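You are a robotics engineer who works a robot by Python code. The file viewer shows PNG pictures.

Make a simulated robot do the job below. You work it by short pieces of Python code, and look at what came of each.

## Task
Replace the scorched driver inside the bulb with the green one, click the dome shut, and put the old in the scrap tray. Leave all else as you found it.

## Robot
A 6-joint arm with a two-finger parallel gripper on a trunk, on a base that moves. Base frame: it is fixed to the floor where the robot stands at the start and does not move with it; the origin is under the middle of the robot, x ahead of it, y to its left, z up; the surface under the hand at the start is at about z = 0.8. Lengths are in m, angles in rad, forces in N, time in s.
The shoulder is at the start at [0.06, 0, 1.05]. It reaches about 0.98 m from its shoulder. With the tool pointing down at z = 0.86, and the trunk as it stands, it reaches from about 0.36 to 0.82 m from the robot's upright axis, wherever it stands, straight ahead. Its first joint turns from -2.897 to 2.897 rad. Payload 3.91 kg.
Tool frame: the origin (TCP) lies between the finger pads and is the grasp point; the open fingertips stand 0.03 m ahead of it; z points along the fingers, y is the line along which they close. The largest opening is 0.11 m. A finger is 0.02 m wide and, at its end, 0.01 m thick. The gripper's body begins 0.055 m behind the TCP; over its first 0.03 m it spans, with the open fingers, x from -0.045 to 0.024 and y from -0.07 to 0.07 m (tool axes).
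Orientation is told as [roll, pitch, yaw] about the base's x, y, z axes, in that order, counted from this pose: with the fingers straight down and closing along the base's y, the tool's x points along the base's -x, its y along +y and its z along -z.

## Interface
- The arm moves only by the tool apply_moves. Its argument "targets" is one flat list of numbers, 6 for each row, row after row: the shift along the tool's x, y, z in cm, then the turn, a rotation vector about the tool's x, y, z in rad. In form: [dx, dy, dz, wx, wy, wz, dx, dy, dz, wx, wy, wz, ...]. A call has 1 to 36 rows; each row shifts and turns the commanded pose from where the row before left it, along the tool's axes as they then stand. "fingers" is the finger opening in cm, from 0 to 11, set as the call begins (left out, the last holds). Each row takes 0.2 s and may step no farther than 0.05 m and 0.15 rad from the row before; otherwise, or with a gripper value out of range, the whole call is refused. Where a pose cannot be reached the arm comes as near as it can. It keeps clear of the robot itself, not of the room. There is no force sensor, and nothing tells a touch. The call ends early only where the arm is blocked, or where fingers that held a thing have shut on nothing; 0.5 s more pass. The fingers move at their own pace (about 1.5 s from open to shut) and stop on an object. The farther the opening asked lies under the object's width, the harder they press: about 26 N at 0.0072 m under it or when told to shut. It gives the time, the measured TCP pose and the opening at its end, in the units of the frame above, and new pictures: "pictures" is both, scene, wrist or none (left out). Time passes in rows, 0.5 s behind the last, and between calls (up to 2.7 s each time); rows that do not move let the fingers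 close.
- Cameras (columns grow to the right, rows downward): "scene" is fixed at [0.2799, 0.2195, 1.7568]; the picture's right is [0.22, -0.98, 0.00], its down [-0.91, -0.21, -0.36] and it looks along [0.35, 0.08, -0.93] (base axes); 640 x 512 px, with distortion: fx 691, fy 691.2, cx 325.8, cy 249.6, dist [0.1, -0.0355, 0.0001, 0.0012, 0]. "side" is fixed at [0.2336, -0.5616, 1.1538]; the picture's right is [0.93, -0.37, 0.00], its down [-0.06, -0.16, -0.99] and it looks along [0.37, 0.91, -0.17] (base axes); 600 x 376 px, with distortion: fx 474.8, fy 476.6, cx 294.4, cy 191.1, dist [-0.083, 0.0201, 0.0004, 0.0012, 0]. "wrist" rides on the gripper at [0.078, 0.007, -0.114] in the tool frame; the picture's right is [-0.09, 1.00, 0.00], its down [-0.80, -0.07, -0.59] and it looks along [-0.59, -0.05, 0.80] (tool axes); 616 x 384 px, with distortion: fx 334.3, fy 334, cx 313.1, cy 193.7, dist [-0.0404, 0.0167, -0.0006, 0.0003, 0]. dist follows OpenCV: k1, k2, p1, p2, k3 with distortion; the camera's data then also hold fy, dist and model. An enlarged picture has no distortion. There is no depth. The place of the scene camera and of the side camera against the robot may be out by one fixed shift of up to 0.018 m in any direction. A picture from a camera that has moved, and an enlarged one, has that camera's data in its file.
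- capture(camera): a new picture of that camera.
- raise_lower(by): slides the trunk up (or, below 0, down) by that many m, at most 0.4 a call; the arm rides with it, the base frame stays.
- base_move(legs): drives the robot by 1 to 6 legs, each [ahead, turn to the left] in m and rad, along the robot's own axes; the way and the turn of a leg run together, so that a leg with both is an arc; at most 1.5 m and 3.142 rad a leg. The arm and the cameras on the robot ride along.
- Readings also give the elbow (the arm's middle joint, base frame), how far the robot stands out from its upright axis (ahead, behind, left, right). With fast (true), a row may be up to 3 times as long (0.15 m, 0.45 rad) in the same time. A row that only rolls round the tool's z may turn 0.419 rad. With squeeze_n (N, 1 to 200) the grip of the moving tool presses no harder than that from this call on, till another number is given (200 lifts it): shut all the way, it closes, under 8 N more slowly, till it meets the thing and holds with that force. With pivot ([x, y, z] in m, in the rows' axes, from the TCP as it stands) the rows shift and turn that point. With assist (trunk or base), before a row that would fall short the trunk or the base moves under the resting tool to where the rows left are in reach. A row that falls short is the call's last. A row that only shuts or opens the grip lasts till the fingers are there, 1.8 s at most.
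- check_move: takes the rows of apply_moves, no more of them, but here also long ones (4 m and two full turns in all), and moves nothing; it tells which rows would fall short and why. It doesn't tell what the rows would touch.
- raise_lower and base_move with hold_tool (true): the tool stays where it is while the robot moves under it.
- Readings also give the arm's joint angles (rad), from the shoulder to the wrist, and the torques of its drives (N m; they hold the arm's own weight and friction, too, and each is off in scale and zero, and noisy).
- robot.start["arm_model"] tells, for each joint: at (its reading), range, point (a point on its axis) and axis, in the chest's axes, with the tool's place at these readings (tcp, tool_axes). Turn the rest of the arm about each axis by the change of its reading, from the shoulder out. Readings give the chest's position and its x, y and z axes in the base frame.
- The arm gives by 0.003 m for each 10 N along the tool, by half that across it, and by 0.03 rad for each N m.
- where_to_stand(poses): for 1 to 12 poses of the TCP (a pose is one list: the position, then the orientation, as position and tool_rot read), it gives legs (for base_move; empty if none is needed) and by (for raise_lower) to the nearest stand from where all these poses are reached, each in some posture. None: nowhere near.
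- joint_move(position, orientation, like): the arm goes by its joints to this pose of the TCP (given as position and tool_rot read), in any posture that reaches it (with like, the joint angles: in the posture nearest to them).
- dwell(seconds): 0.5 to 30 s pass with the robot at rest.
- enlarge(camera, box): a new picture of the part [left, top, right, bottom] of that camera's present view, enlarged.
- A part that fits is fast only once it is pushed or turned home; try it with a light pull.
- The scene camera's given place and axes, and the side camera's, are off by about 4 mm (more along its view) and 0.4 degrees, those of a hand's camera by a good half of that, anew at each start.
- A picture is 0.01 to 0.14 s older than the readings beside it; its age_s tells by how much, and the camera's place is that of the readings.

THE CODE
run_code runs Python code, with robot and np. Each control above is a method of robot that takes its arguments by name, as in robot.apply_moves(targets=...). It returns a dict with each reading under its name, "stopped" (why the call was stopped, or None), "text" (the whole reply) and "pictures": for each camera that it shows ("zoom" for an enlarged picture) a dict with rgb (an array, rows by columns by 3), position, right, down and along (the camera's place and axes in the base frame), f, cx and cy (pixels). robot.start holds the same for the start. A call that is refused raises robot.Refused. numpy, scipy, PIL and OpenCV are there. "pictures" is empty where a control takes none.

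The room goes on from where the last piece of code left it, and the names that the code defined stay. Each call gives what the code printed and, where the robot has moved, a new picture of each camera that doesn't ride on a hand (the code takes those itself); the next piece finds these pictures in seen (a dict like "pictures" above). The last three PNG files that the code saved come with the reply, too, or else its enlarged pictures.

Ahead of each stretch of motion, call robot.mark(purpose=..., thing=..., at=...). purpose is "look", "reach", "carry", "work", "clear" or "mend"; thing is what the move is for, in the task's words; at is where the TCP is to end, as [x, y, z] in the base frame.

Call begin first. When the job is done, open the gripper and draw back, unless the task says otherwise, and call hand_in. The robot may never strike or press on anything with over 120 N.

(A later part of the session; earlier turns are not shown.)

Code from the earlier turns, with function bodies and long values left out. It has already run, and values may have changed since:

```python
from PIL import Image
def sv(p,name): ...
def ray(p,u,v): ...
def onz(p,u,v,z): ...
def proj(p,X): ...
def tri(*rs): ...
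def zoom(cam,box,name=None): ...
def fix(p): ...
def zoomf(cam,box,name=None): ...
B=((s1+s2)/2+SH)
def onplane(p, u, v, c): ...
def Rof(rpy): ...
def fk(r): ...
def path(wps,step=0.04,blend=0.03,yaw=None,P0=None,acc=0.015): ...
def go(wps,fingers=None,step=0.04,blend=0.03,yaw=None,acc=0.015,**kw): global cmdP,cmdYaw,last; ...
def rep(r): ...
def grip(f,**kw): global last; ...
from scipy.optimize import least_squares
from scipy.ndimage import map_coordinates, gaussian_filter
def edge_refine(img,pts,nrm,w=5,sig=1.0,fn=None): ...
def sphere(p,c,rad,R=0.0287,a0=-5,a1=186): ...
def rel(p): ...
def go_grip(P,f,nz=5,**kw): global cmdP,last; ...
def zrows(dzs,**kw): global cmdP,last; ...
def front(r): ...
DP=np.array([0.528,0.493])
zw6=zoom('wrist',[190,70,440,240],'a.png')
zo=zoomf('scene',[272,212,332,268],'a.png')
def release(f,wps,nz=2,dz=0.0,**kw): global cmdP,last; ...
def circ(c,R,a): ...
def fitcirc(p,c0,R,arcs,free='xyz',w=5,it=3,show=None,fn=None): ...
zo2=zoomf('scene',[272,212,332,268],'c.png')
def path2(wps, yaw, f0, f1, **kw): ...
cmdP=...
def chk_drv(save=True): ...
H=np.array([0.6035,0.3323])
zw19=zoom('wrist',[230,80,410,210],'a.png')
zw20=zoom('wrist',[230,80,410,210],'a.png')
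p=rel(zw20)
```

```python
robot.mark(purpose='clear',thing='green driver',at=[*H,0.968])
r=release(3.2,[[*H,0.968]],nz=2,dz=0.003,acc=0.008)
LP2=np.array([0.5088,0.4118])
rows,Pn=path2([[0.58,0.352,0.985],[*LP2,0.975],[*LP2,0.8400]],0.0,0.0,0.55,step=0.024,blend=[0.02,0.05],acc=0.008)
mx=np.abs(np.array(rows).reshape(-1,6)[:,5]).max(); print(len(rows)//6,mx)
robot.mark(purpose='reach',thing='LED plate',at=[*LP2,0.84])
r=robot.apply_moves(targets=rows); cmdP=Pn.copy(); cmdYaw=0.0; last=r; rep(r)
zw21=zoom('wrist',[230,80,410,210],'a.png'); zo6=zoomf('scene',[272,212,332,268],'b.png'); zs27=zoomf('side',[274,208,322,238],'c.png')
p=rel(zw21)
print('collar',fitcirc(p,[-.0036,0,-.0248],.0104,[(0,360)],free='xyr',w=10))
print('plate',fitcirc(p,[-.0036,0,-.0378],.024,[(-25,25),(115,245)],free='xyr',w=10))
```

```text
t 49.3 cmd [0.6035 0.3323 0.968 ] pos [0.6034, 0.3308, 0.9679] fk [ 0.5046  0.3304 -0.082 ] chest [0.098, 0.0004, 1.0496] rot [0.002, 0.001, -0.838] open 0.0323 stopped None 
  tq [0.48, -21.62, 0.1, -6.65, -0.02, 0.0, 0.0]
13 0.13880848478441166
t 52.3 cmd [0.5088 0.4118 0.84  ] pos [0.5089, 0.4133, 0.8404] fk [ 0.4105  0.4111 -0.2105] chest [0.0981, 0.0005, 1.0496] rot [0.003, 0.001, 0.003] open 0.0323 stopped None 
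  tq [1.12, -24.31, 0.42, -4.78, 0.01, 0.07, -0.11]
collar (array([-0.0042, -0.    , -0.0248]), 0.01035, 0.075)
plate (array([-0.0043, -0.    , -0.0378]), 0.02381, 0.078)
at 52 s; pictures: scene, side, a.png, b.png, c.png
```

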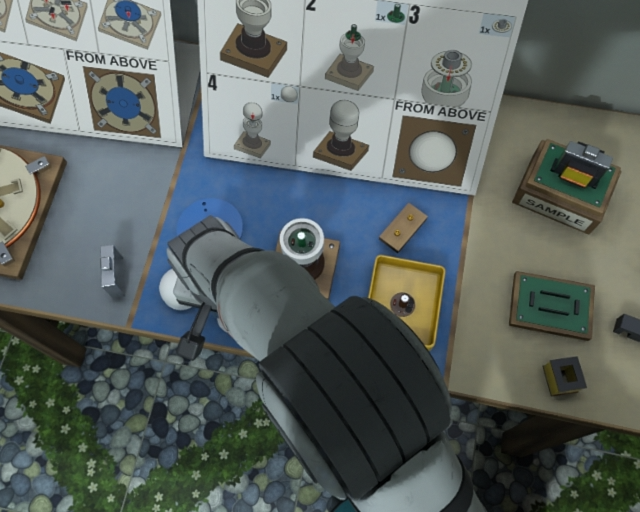

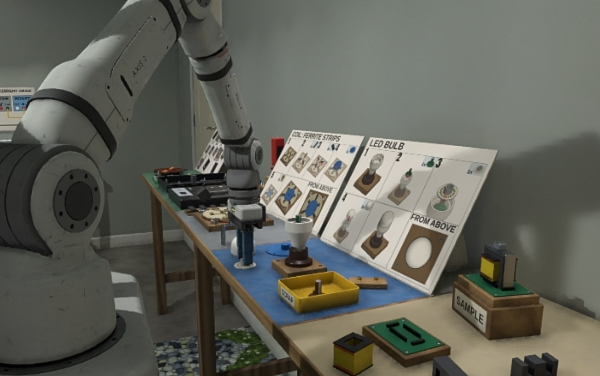

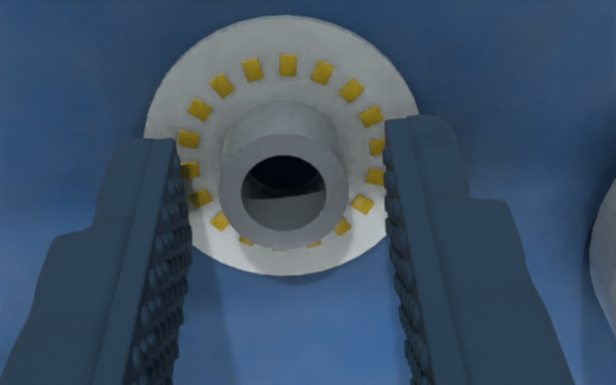

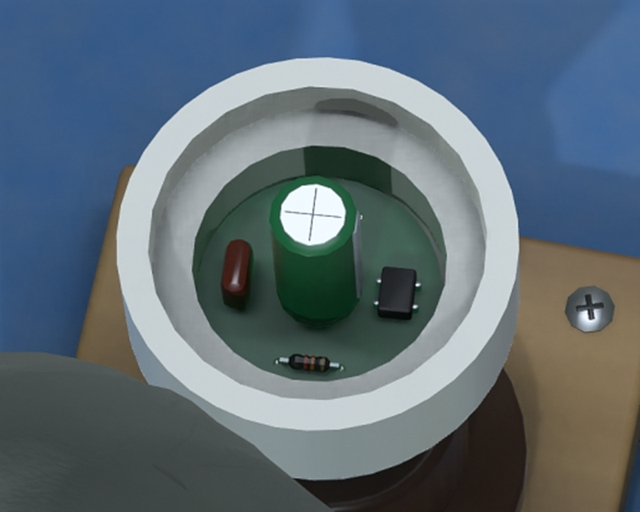

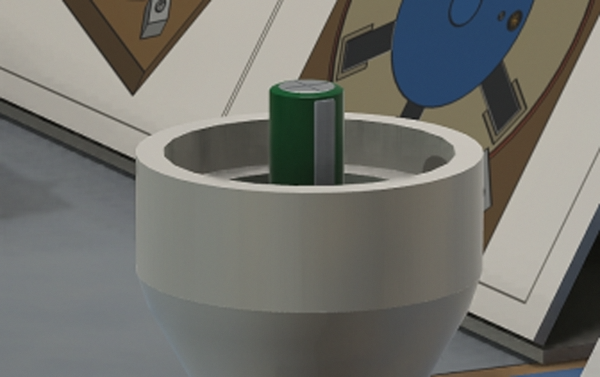

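```python
r=grip(0)
H=np.array([0.6042,0.3333])
robot.mark(purpose='carry',thing='LED plate',at=[*H,0.943])
r=go([[*LP2,0.992],[*H,0.992],[*H,0.9655]],step=0.036,blend=[0.055,0.02],acc=0.008)
def chk_pl():
    global zw,zo,zsd
    zw=zoom('wrist',[220,60,420,200]); p=rel(zw); im=zw['rgb'].copy()
    zr=0.9113-cmdP[2]
    print('collar',fitcirc(p,[-.004,0,-.0252],.0104,[(-50,50),(120,240)],free='xyr',w=6,show=im))
    print('wrist rim out',fitcirc(p,[-.004,0,zr],.0288,[(75,285)],free='xyr',w=7,show=im))
    Image.fromarray(im).save('a.png')
    zo=zoomf('scene',[272,208,332,264],'b.png')
    zsd=zoomf('side',[274,204,322,234],'c.png')
chk_pl()
```

```text
t 53.1 cmd [0.5088 0.4118 0.84  ] pos [0.509, 0.4133, 0.8403] fk [ 0.4112  0.4119 -0.21  ] chest [0.0981, 0.0005, 1.0496] rot [0.003, 0.001, 0.003] open 0.0198 stopped None 
  tq [1.05, -23.95, 0.65, -5.07, 0.02, 0.02, -0.05]
t 56.0 cmd [0.6042 0.3333 0.9655] pos [0.605, 0.3321, 0.9651] fk [ 0.5062  0.332  -0.0848] chest [0.0981, 0.0005, 1.0496] rot [0.001, 0.001, 0.003] open 0.0198 stopped None 
  tq [1.09, -23.36, 0.38, -6.25, -0.02, -0.06, -0.08]
collar (array([-0.004 ,  0.0001, -0.0252]), 0.01036, 0.043)
wrist rim out (array([-0.0042, -0.0008, -0.0542]), 0.02877, 0.042)
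at 56 s; pictures: scene, side, a.png, b.png, c.png
```

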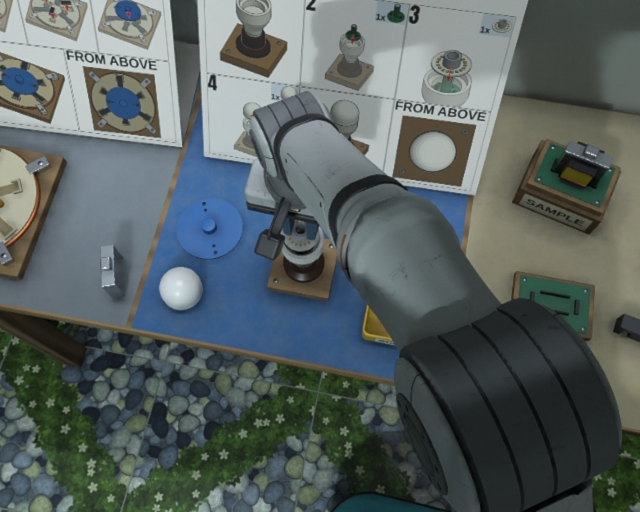

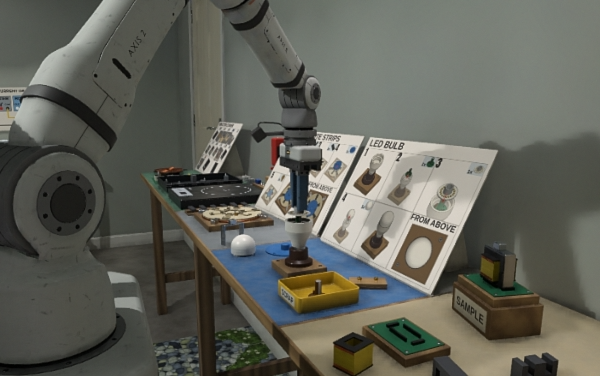

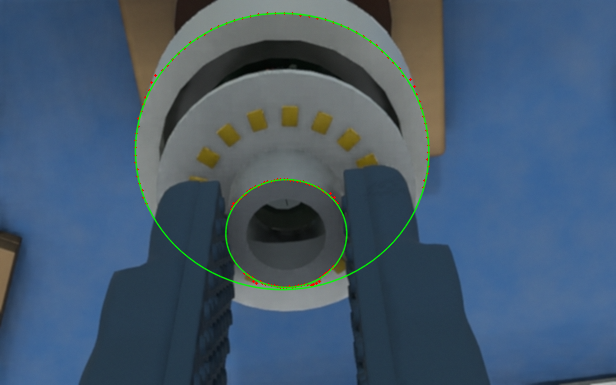

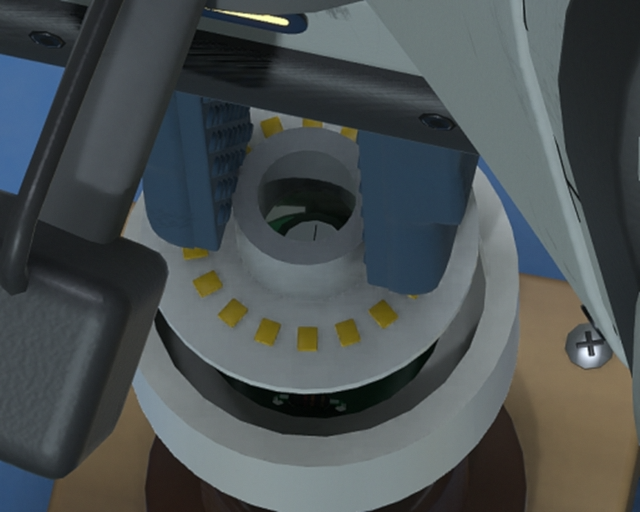

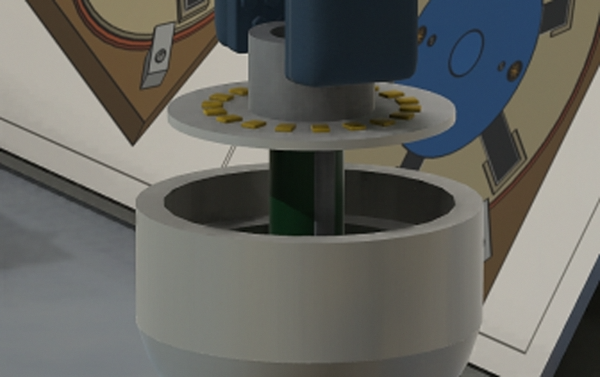

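```python
print('side plate',onplane(zsd,167,110,B),onplane(zsd,456,110,B),[onplane(zsd,311,v,front(.0239)) for v in (141,150)],'housing',onplane(zsd,136,205,B),onplane(zsd,484,205,B),'cap',onplane(zsd,269,190,B),onplane(zsd,344,190,B))
zp=onplane(zsd,311,141,front(.0239))[1]
print('scene plate',fitcirc(zo,[.5993,.328,zp],.0238,[(115,270)],free='xyr',w=8), 'collar',fitcirc(zo,[.5993,.328,zp+.0133],.0104,[(120,220),(-30,40)],free='xyr',w=8),'bore',fitcirc(zo,[.5993,.328,zp+.0133],.007,[(0,360)],free='xyr',w=8))
print('cap',onz(zo6,313,214,.9222),'old cap',onz(zo2,316,212,.9222))
print('wrist plate',fitcirc(rel(zw),[-.004,0,-.0385],.0239,[(-25,25),(115,245)],free='xyr',w=6))
```

```text
side plate (-0.0236, 0.9268) (0.024, 0.9269) [(0.0001, 0.927), (0.0001, 0.9256)] housing (-0.0288, 0.9107) (0.0287, 0.9108) cap (-0.0068, 0.9133) (0.0056, 0.9133)
scene plate (array([0.5992, 0.3285, 0.927 ]), 0.02347, 0.025) collar (array([0.5998, 0.3287, 0.9403]), 0.01029, 0.021) bore (array([0.5998, 0.3286, 0.9403]), 0.00678, 0.036)
cap [0.599  0.3281 0.9222] old cap [0.5994 0.3278 0.9222]
wrist plate (array([-0.004 ,  0.    , -0.0385]), 0.02401, 0.082)
at 56 s; pictures: none, as the robot has not moved
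```

```python
H=np.array([0.6037,0.3327])
robot.mark(purpose='carry',thing='LED plate',at=[*H,0.943])
r=go([[*H,0.9645],[*H,0.9527]],step=0.003,acc=0.0013,blend=0.0003)
chk_pl()
zp=cmdP[2]-0.0385
print('scene plate',fitcirc(zo,[.5993,.328,zp],.0235,[(125,260)],free='xy',w=4), 'bore',fitcirc(zo,[.5993,.328,zp+.0133],.0103,[(130,220),(-20,30)],free='xy',w=6))
```

```text
t 57.4 cmd [0.6037 0.3327 0.9527] pos [0.6042, 0.3319, 0.9535] fk [ 0.5051  0.3327 -0.0964] chest [0.0981, 0.0004, 1.0496] rot [0.003, 0.001, 0.003] open 0.0198 stopped None 
  tq [0.95, -22.43, 0.64, -6.64, 0.02, -0.12, -0.08]
collar (array([-0.0039,  0.    , -0.0252]), 0.01035, 0.042)
wrist rim out (array([-0.0036, -0.0005, -0.0414]), 0.02858, 0.035)
scene plate (array([0.5985, 0.3283, 0.9142]), 0.0235, 0.022) bore (array([0.5992, 0.3286, 0.9275]), 0.0103, 0.041)
at 57 s; pictures: scene, side, a.png, b.png, c.png
```

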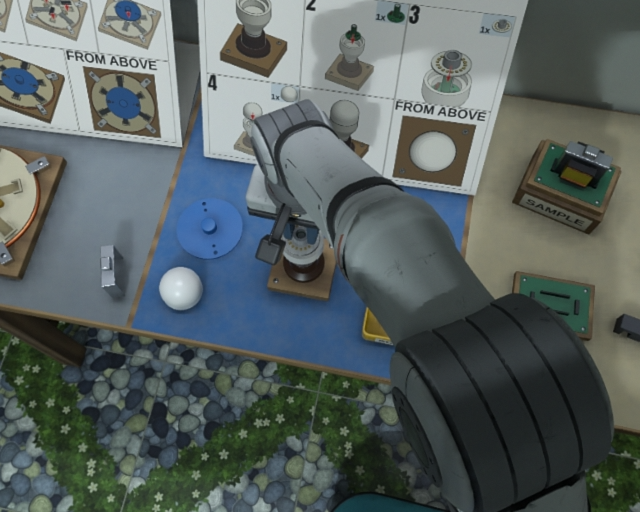

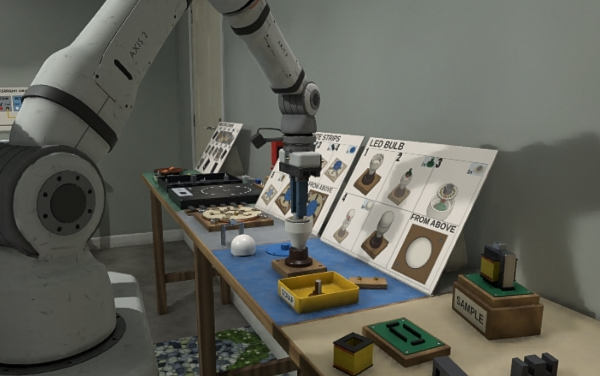

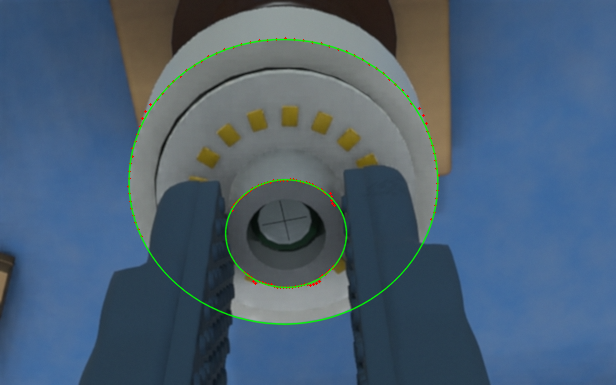

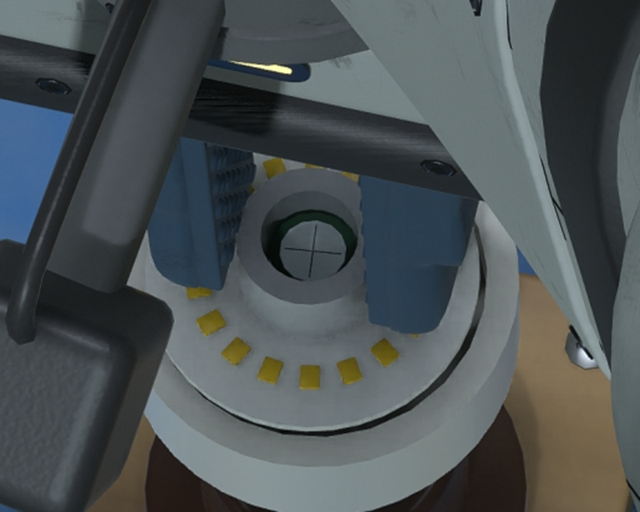

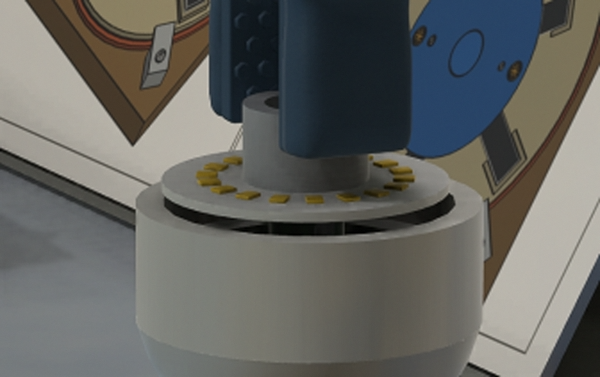

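```python
H=np.array([0.6042,0.3322])
robot.mark(purpose='carry',thing='LED plate',at=[*H,0.9425])
r=go([[*H,0.9523],[*H,0.9425]],step=0.002,acc=0.0008,blend=0.0002)
chk_pl()
```

```text
t 59.0 cmd [0.6042 0.3322 0.9425] pos [0.6038, 0.3312, 0.9431] fk [ 0.5055  0.3314 -0.1069] chest [0.098, 0.0003, 1.0496] rot [0.003, -0.001, 0.003] open 0.0198 stopped None 
  tq [-0.39, -20.59, 0.39, -5.5, 0.01, 0.01, -0.06]
collar (array([-0.004 ,  0.    , -0.0252]), 0.01034, 0.038)
wrist rim out (array([-0.0042,  0.0002, -0.0312]), 0.02853, 0.044)
at 59 s; pictures: scene, side, a.png, b.png, c.png
```

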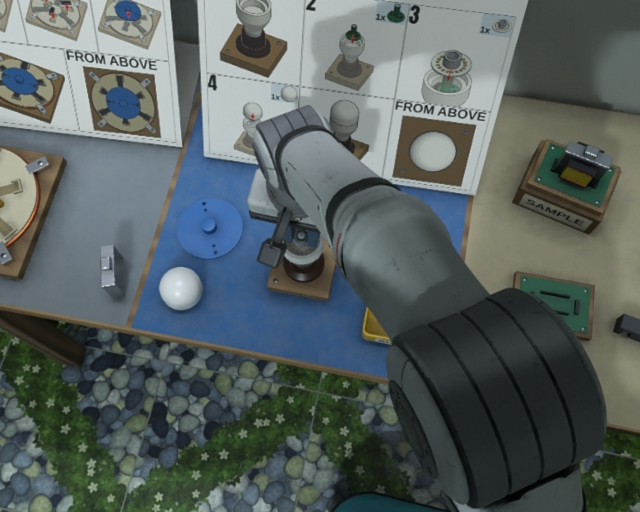

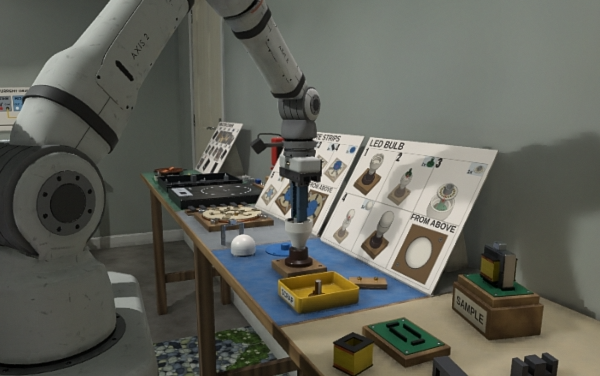

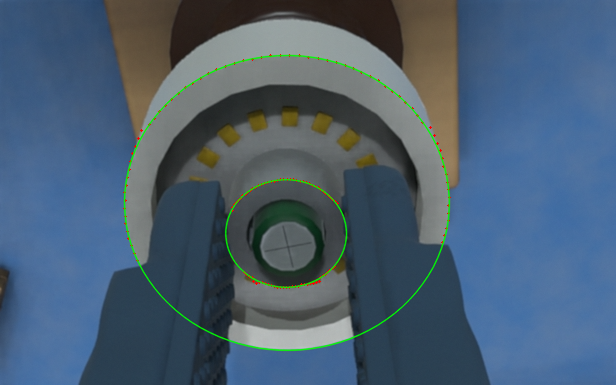

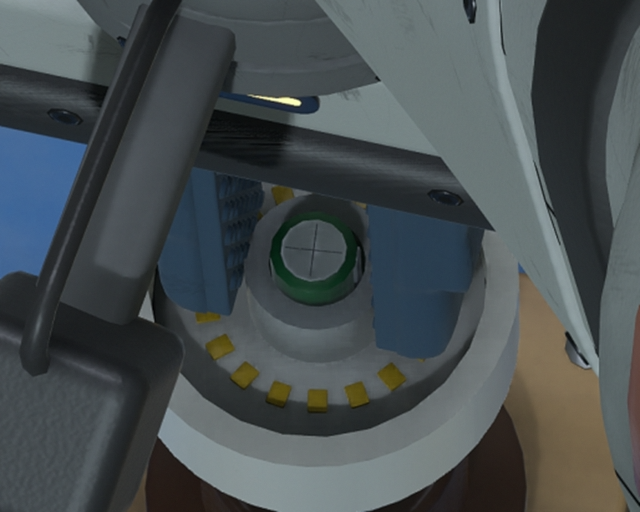

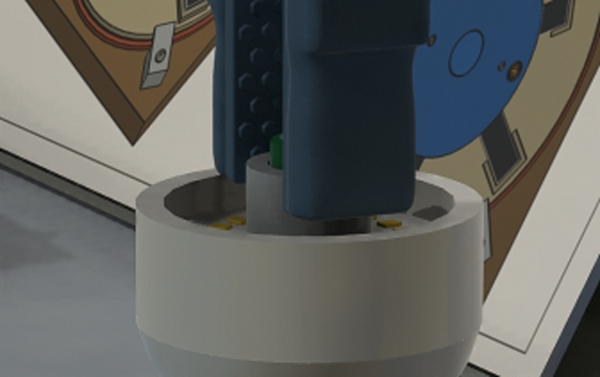

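```python
robot.mark(purpose='clear',thing='LED plate',at=[*H,0.966])
r=release(7.4,[[*H,0.966]],nz=2,dz=0.001,acc=0.008)
robot.mark(purpose='reach',thing='dome',at=[*DP,0.8400])
r=go([[0.592,0.358,0.985],[*DP,0.97],[*DP,0.8400]],blend=[0.02,0.065],acc=0.01)
zw22=zoom('wrist',[190,70,440,240],'a.png'); zo7=zoomf('scene',[272,212,332,268],'b.png'); zs28=zoomf('side',[274,208,322,238],'c.png')
print(sphere(rel(zw22),(301,186),142),sphere(rel(zw6),(301,186),142,a0=30,a1=150))
```

```text
t 61.4 cmd [0.6042 0.3322 0.966 ] pos [0.6041, 0.3309, 0.9653] fk [ 0.5054  0.3314 -0.0847] chest [0.0981, 0.0005, 1.0496] rot [0.003, -0.001, 0.003] open 0.0736 stopped None 
  tq [0.76, -22.25, 0.36, -6.97, -0.02, 0.08, -0.07]
t 64.0 cmd [0.528 0.493 0.84 ] pos [0.5273, 0.4942, 0.839] fk [ 0.4293  0.4927 -0.2105] chest [0.0981, 0.0005, 1.0496] rot [0.001, 0.001, 0.003] open 0.0736 stopped None 
  tq [1.27, -27.92, 0.25, -5.47, 0.0, -0.08, -0.13]
(array([-0.0032,  0.0004, -0.0204]), np.float64(0.4069125289396136)) (array([-0.0046,  0.0001, -0.018 ]), np.float64(0.26050527765669923))
at 64 s; pictures: scene, side, a.png, b.png, c.png
```

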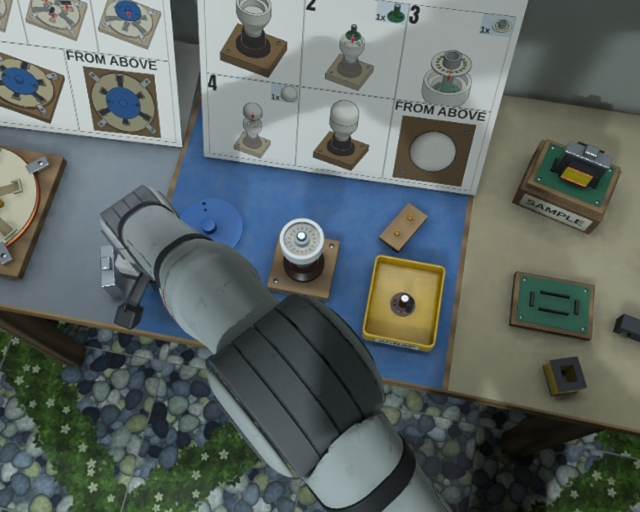

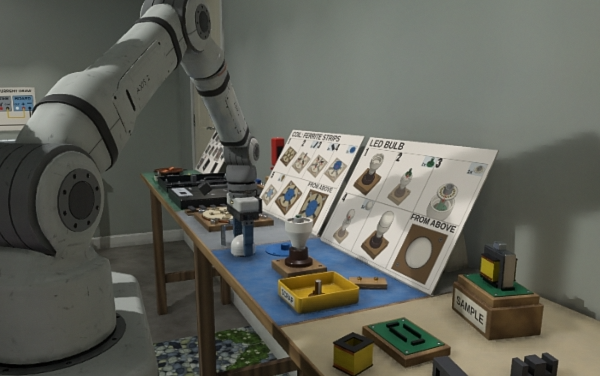

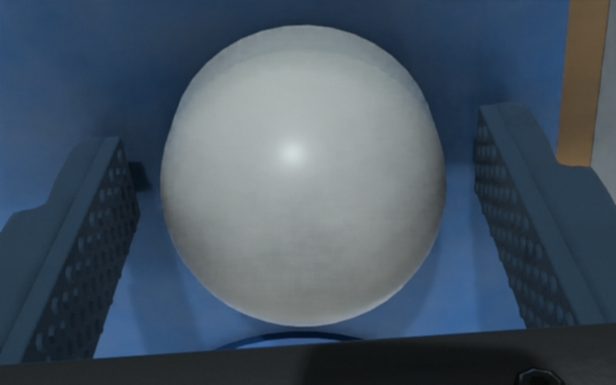

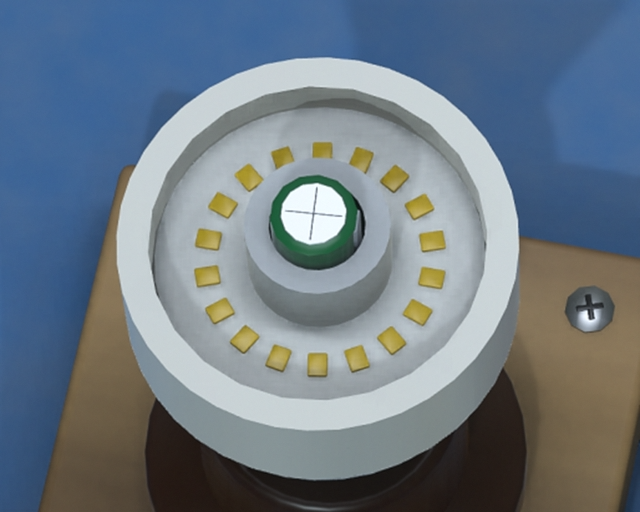

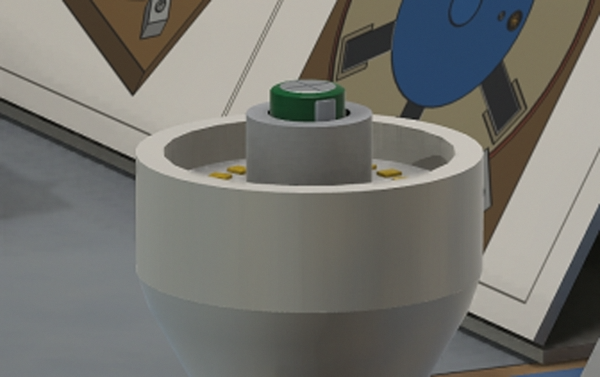

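```python
r=grip(0)
H=np.array([0.6039,0.3326])
robot.mark(purpose='carry',thing='dome',at=[*H,0.945])
r=go([[*DP,0.995],[*H,0.995],[*H,0.9530]],step=0.036,blend=[0.075,0.02],acc=0.007)
def chk_dome():
    global zw,zo,zsd
    zw=zoom('wrist',[190,55,440,225],'a.png')
    zo=zoomf('scene',[272,212,332,268],'b.png')
    zsd=zoomf('side',[274,206,322,236],'c.png')
chk_dome()
```

```text
t 65.2 cmd [0.528 0.493 0.84 ] pos [0.5276, 0.4943, 0.8395] fk [ 0.4297  0.4932 -0.2099] chest [0.0981, 0.0005, 1.0496] rot [0.001, 0.001, 0.003] open 0.0573 stopped None 
  tq [0.58, -27.58, 0.27, -5.8, 0.02, -0.03, -0.07]
t 68.4 cmd [0.6039 0.3326 0.953 ] pos [0.602, 0.3323, 0.952] fk [ 0.504   0.3324 -0.0968] chest [0.0981, 0.0005, 1.0496] rot [0.001, 0.001, 0.003] open 0.0573 stopped None 
  tq [1.58, -22.06, 0.39, -6.27, 0.02, -0.15, -0.07]
at 68 s; pictures: scene, side, a.png, b.png, c.png
```

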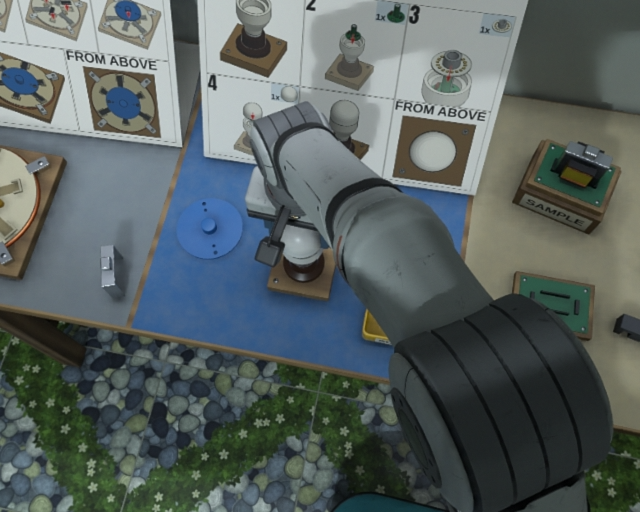

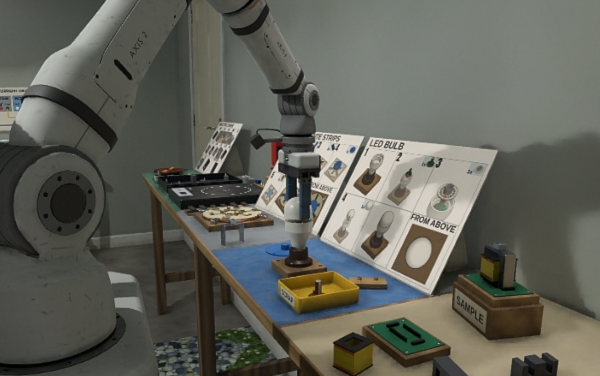

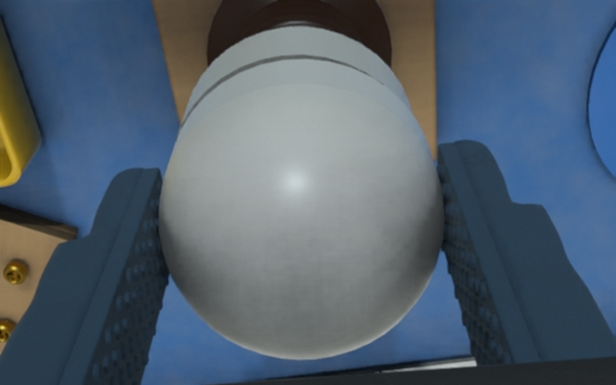

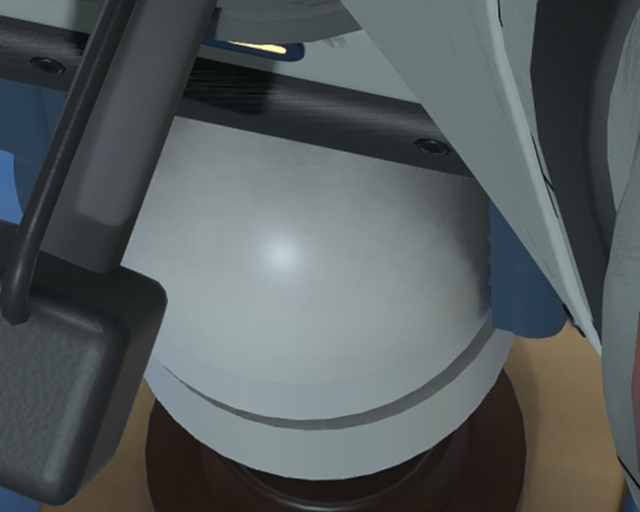

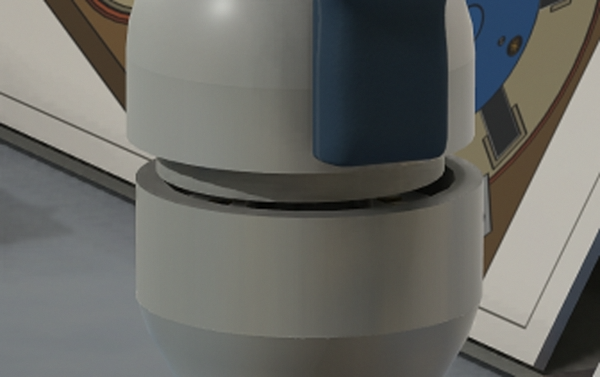

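```python
print('side dome',onplane(zsd,126,125,B),onplane(zsd,476,125,B),'lip',onplane(zsd,156,168,B),onplane(zsd,445,168,B),[onplane(zsd,301,v,front(rr)) for v,rr in ((173,.0287),(202,.0238))])
zb=onplane(zsd,301,173,front(.0287))[1]
im=zo['rgb'].copy()
def fitpts(p,pts,z,R,c0):
    X=np.array([onz(p,u,v,z) for u,v in pts])[:,:2]
    s=least_squares(lambda c:(np.linalg.norm(X-c,axis=1)-R)*1000,c0,loss='soft_l1',f_scale=.1,x_scale=.001); return s.x,np.median(np.abs(s.fun))
def band(img,us,vfun,w=12):
    g=gaussian_filter(img.astype(float).mean(2),0.8); A=[];Bq=[]
    for u in us:
        v0=int(vfun(u)); col=g[v0-w:v0+w,u]; d=np.diff(col)
        def sub(k):
            k=min(max(k,1),len(d)-2); a,b,c=d[k-1:k+2]; return v0-w+k+.5+.5*(a-c)/(a-2*b+c+1e-9)
        A.append((u,sub(d.argmin()))); Bq.append((u,sub(d.argmax())))
    return A,Bq
f=np.poly1d(np.polyfit([200,250,310,380,440,480],[398,418,425,412,378,337],4))
A_,B_=band(zo['rgb'],range(205,481,5),f,16)
print('scene dome',fitpts(zo,A_,zb,.0285,[.599,.328]),'rim',fitpts(zo,B_,.9113,.0285,[.599,.328]))
p=rel(zw)
print('wrist sphere',sphere(p,(301,218),142,a0=20,a1=160))
f=np.poly1d(np.polyfit([190,215,250,295,340,370],[112,87,66,57,63,77],4))
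A_,B_=band(zw['rgb'],range(192,368,4),f,8)
print('wrist rim',fitpts(p,A_,.9113-cmdP[2],.0287,[-.003,0]),'dome',fitpts(p,B_,zb-cmdP[2],.0287,[-.003,0]))
```

```text
side dome (-0.0304, 0.92) (0.0274, 0.9201) lip (-0.0255, 0.9127) (0.0223, 0.9128) [(-0.0015, 0.9187), (-0.0015, 0.9128)]
scene dome (array([0.598 , 0.3288]), np.float64(0.022709502480558127)) rim (array([0.5994, 0.328 ]), np.float64(0.02227514766934939))
wrist sphere (array([-0.0034,  0.    , -0.0204]), np.float64(1.0193914929256491))
wrist rim (array([-0.0013, -0.0008]), np.float64(0.03145144013275841)) dome (array([-0.0027, -0.0001]), np.float64(0.021056763725454605))
at 68 s; pictures: none, as the robot has not moved
```

```python
H=np.array([0.6051,0.3319])
robot.mark(purpose='carry',thing='dome',at=[*H,0.9455])
r=go([[*H,0.9522]],step=0.001,acc=0.001)
chk_dome()
def side_edges(z,v,u0,u1):
    out=[]
    for u in (u0,u1):
        q,_=edge_refine(z['rgb'],np.array([[u,vv] for vv in range(v-10,v+11,4)],float),np.tile([1.,0],(6,1)),14); out.append(np.median(q[:,0]))
    return out,onplane(z,np.mean(out),v,B)[0]
print(side_edges(zsd,115,134,484),side_edges(zsd,230,135,484))
```

```text
t 69.2 cmd [0.6051 0.3319 0.9522] pos [0.6046, 0.3329, 0.9516] fk [ 0.5057  0.3316 -0.0981] chest [0.0981, 0.0004, 1.0496] rot [0.001, 0.001, 0.003] open 0.0573 stopped None 
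  tq [0.88, -23.29, 0.68, -6.04, 0.04, -0.06, -0.08]
([np.float64(130.0), np.float64(486.5)], -0.0003) ([np.float64(135.5), np.float64(488.0)], 0.0003)
at 69 s; pictures: scene, side, a.png, b.png, c.png
```

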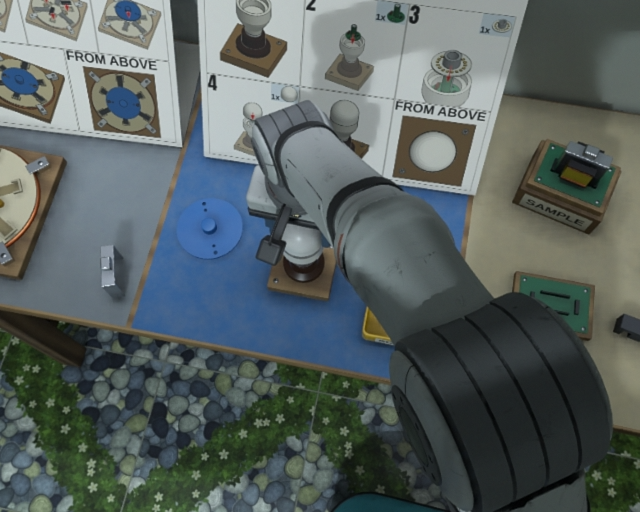

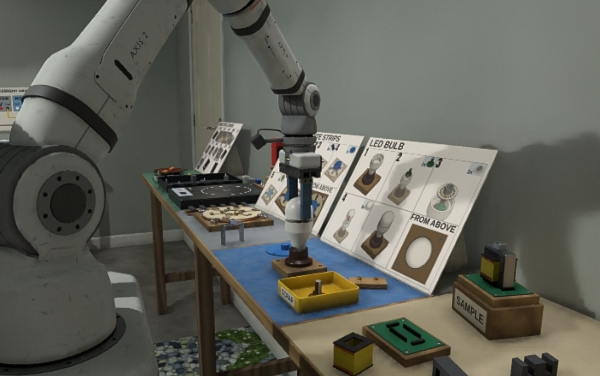

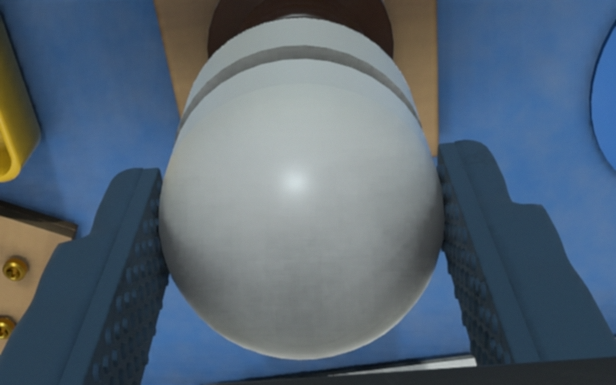

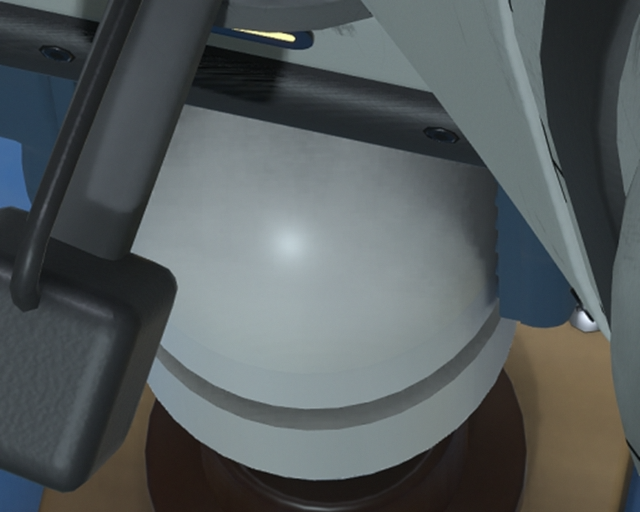

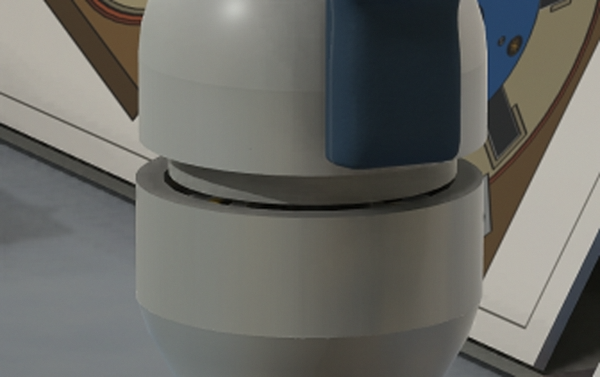

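```python
zb=onplane(zsd,313,176,front(.0287))[1];print(zb,onplane(zsd,313.5,130,B))
f=np.poly1d(np.polyfit([165,210,260,320,390,450,490],[357,394,413,419,405,368,325],4))
A_,B_=band(zo['rgb'],range(170,486,5),f,18)
print('scene dome',fitpts(zo,A_,zb,.0285,[.599,.328]),'rim',fitpts(zo,B_,.9113,.0285,[.599,.328]))
p=rel(zw)
f=np.poly1d(np.polyfit([190,215,250,295,340,380,405],[108,82,62,52,58,78,101],4))
A_,B_=band(zw['rgb'],range(192,404,4),f,12)
print('wrist rim',fitpts(p,A_,.9113-cmdP[2],.0287,[-.003,0]),'dome',fitpts(p,B_,zb-cmdP[2],.0287,[-.003,0]))
```

```text
0.9183 (0.0005, 0.9192)
scene dome (array([0.6   , 0.3282]), np.float64(0.0232507457542646)) rim (array([0.5994, 0.328 ]), np.float64(0.02196691613134613))
wrist rim (array([-0.0034, -0.0002]), np.float64(0.02214957093074621)) dome (array([-0.0029,  0.    ]), np.float64(0.01779869387323954))
at 69 s; pictures: none, as the robot has not moved
```

```python
H=np.array([0.6045,0.3318])
robot.mark(purpose='work',thing='dome',at=[*H,0.9435])
r=go([[*H,0.9519],[*H,0.9435]],step=0.0015,acc=0.0007,blend=0.0002)
chk_dome()
```

```text
t 70.9 cmd [0.6045 0.3318 0.9435] pos [0.6044, 0.3315, 0.9461] fk [ 0.506   0.332  -0.1035] chest [0.0977, 0.0004, 1.0497] rot [0.003, -0.001, 0.003] open 0.0573 stopped None 
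  tq [2.77, -18.86, 0.48, -4.15, -0.35, -0.15, -0.04]
at 71 s; pictures: scene, side, a.png, b.png, c.png
```

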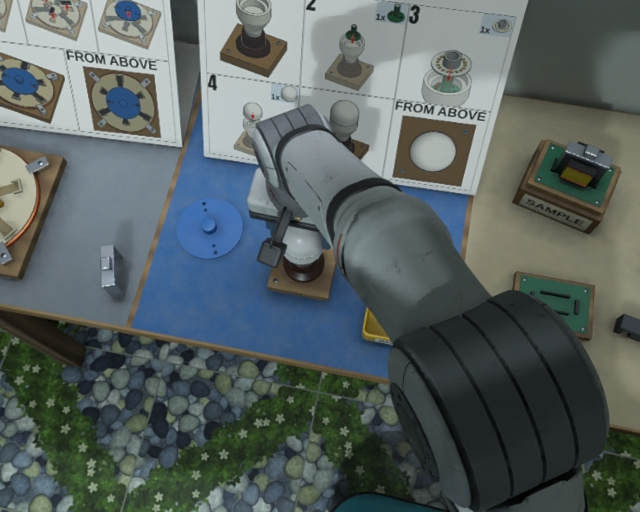

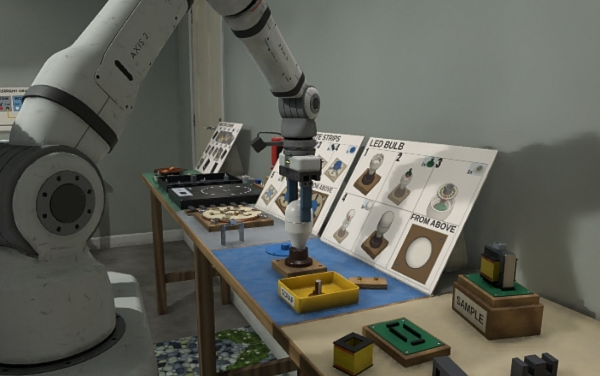

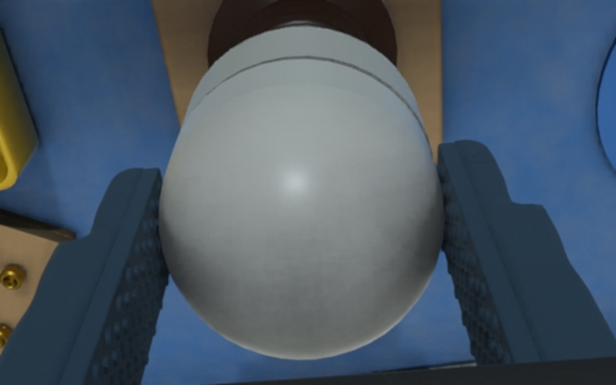

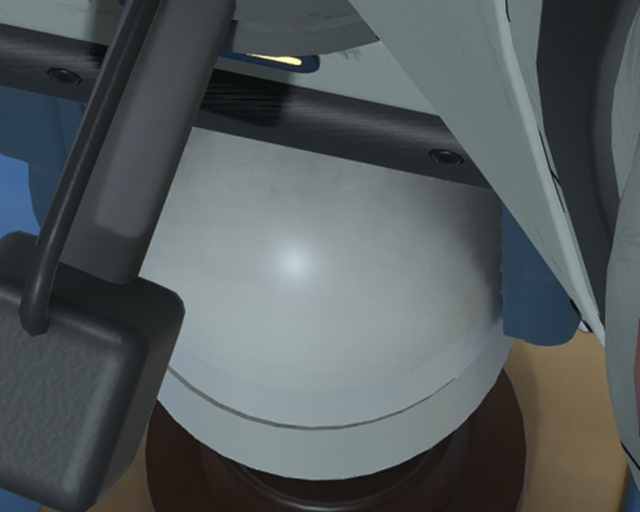

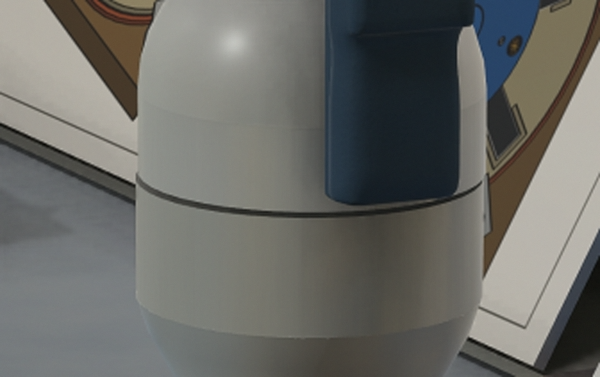

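```python
H=np.array([0.6042,0.3323])
robot.mark(purpose='work',thing='dome',at=[*H,0.9395])
r=go([[*H,0.9395]],step=0.001,acc=0.001)
chk_dome()
```

```text
t 72.2 cmd [0.6042 0.3323 0.9395] pos [0.6042, 0.3319, 0.9455] fk [ 0.506   0.3318 -0.1052] chest [0.0985, -0.0006, 1.0499] rot [0.003, -0.001, 0.003] open 0.0573 stopped None 
  tq [0.52, -14.25, 0.59, -3.06, -0.12, -0.61, -0.02]
at 72 s; pictures: scene, side, a.png, b.png, c.png
```

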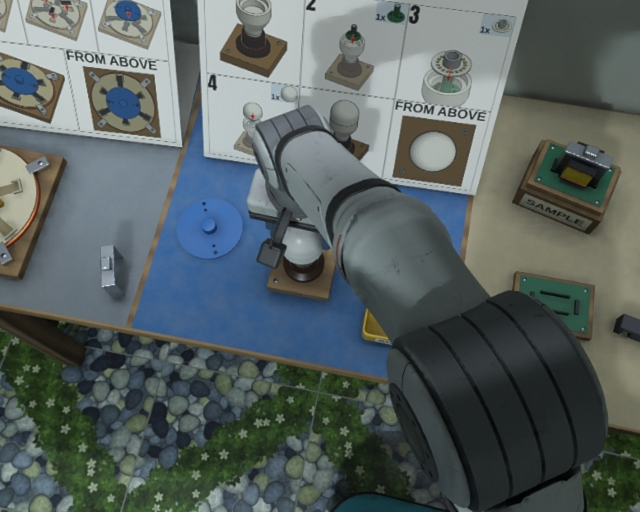

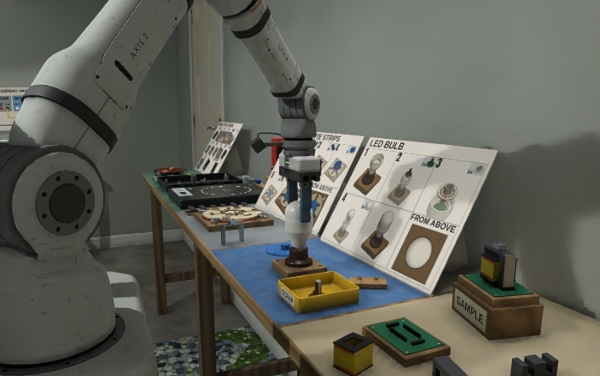

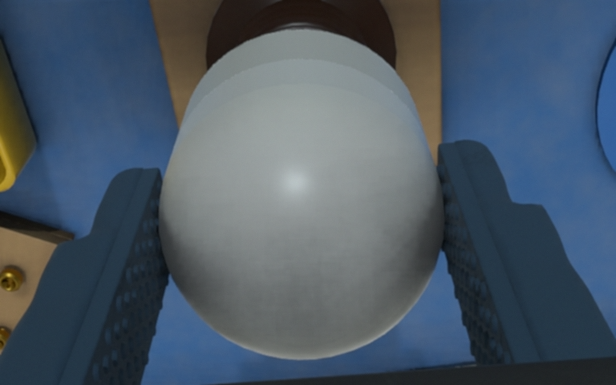

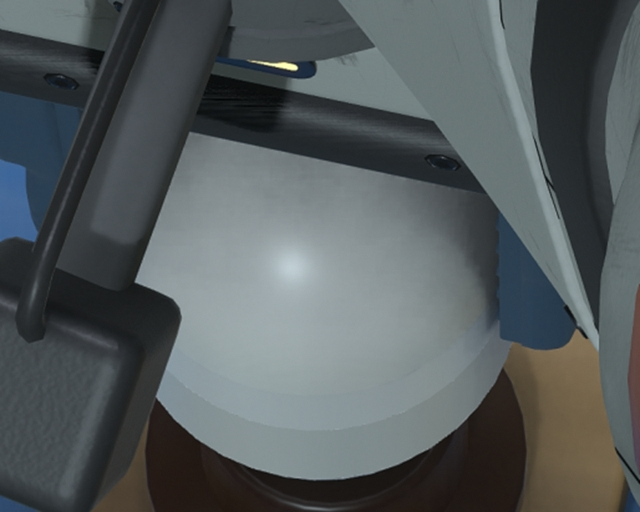

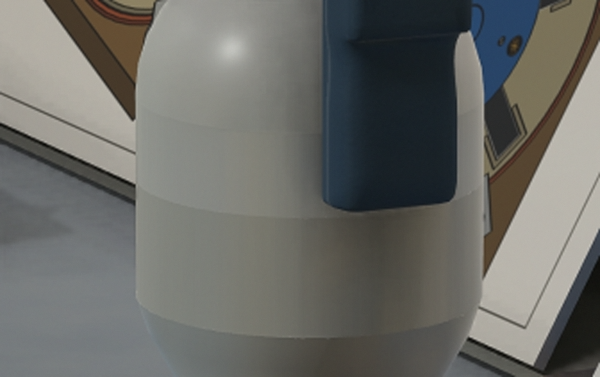

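```python
robot.mark(purpose='work',thing='dome',at=[*H,0.9466])
r=go([[*H,0.9466]],step=0.002,acc=0.001)
chk_dome()
```

```text
t 73.3 cmd [0.6042 0.3323 0.9466] pos [0.6042, 0.3319, 0.9455] fk [ 0.5047  0.3322 -0.1047] chest [0.0971, -0.0009, 1.0494] rot [0.001, -0.001, 0.003] open 0.0573 stopped None 
  tq [0.83, -23.82, 0.58, -6.81, -0.13, 0.08, -0.13]
at 73 s; pictures: scene, side, a.png, b.png, c.png
```

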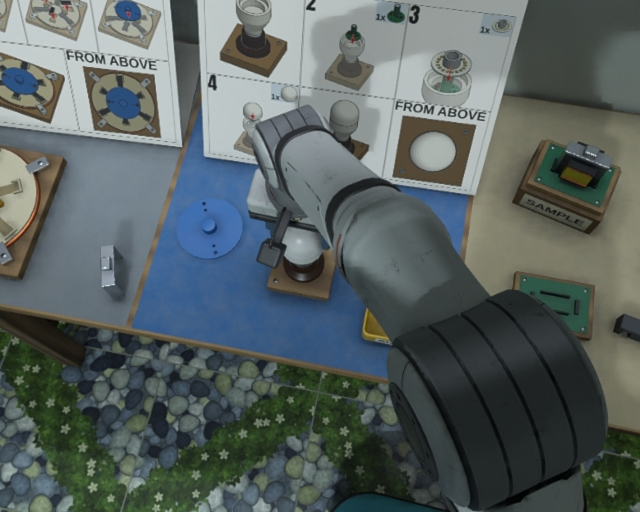

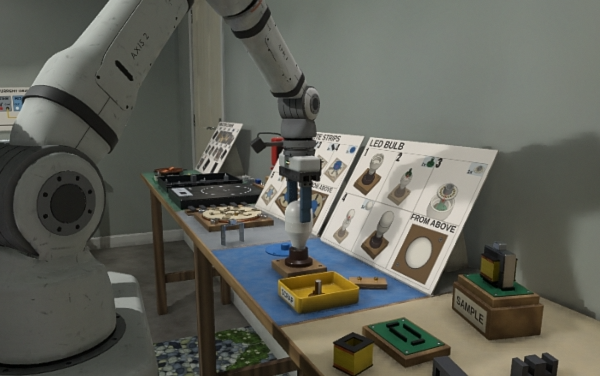

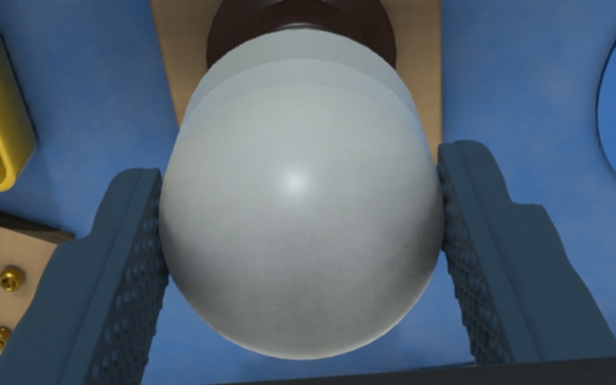

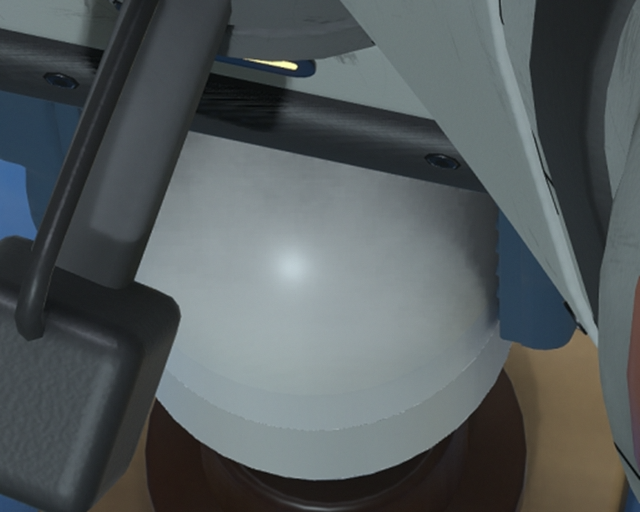

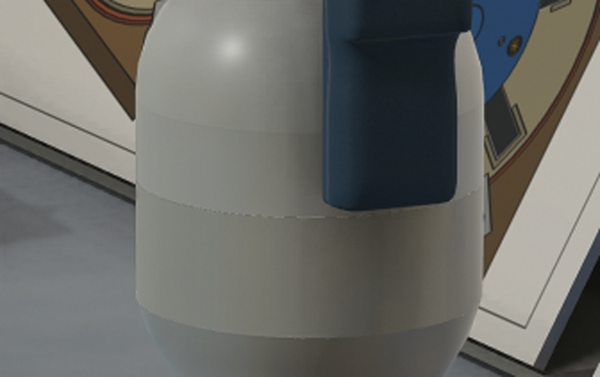

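```python
robot.mark(purpose='work',thing='dome',at=[*H,0.9476])
r=go([[*H,0.9476]],step=0.001,acc=0.001)
chk_dome()
```

```text
t 73.6 cmd [0.6042 0.3323 0.9476] pos [0.6042, 0.3319, 0.9455] fk [ 0.5048  0.3323 -0.1041] chest [0.0973, -0.0008, 1.0495] rot [0.001, 0.001, 0.003] open 0.0573 stopped None 
  tq [0.65, -26.25, 0.54, -7.67, -0.14, 0.0, -0.03]
at 74 s; pictures: scene, side, a.png, b.png, c.png
```

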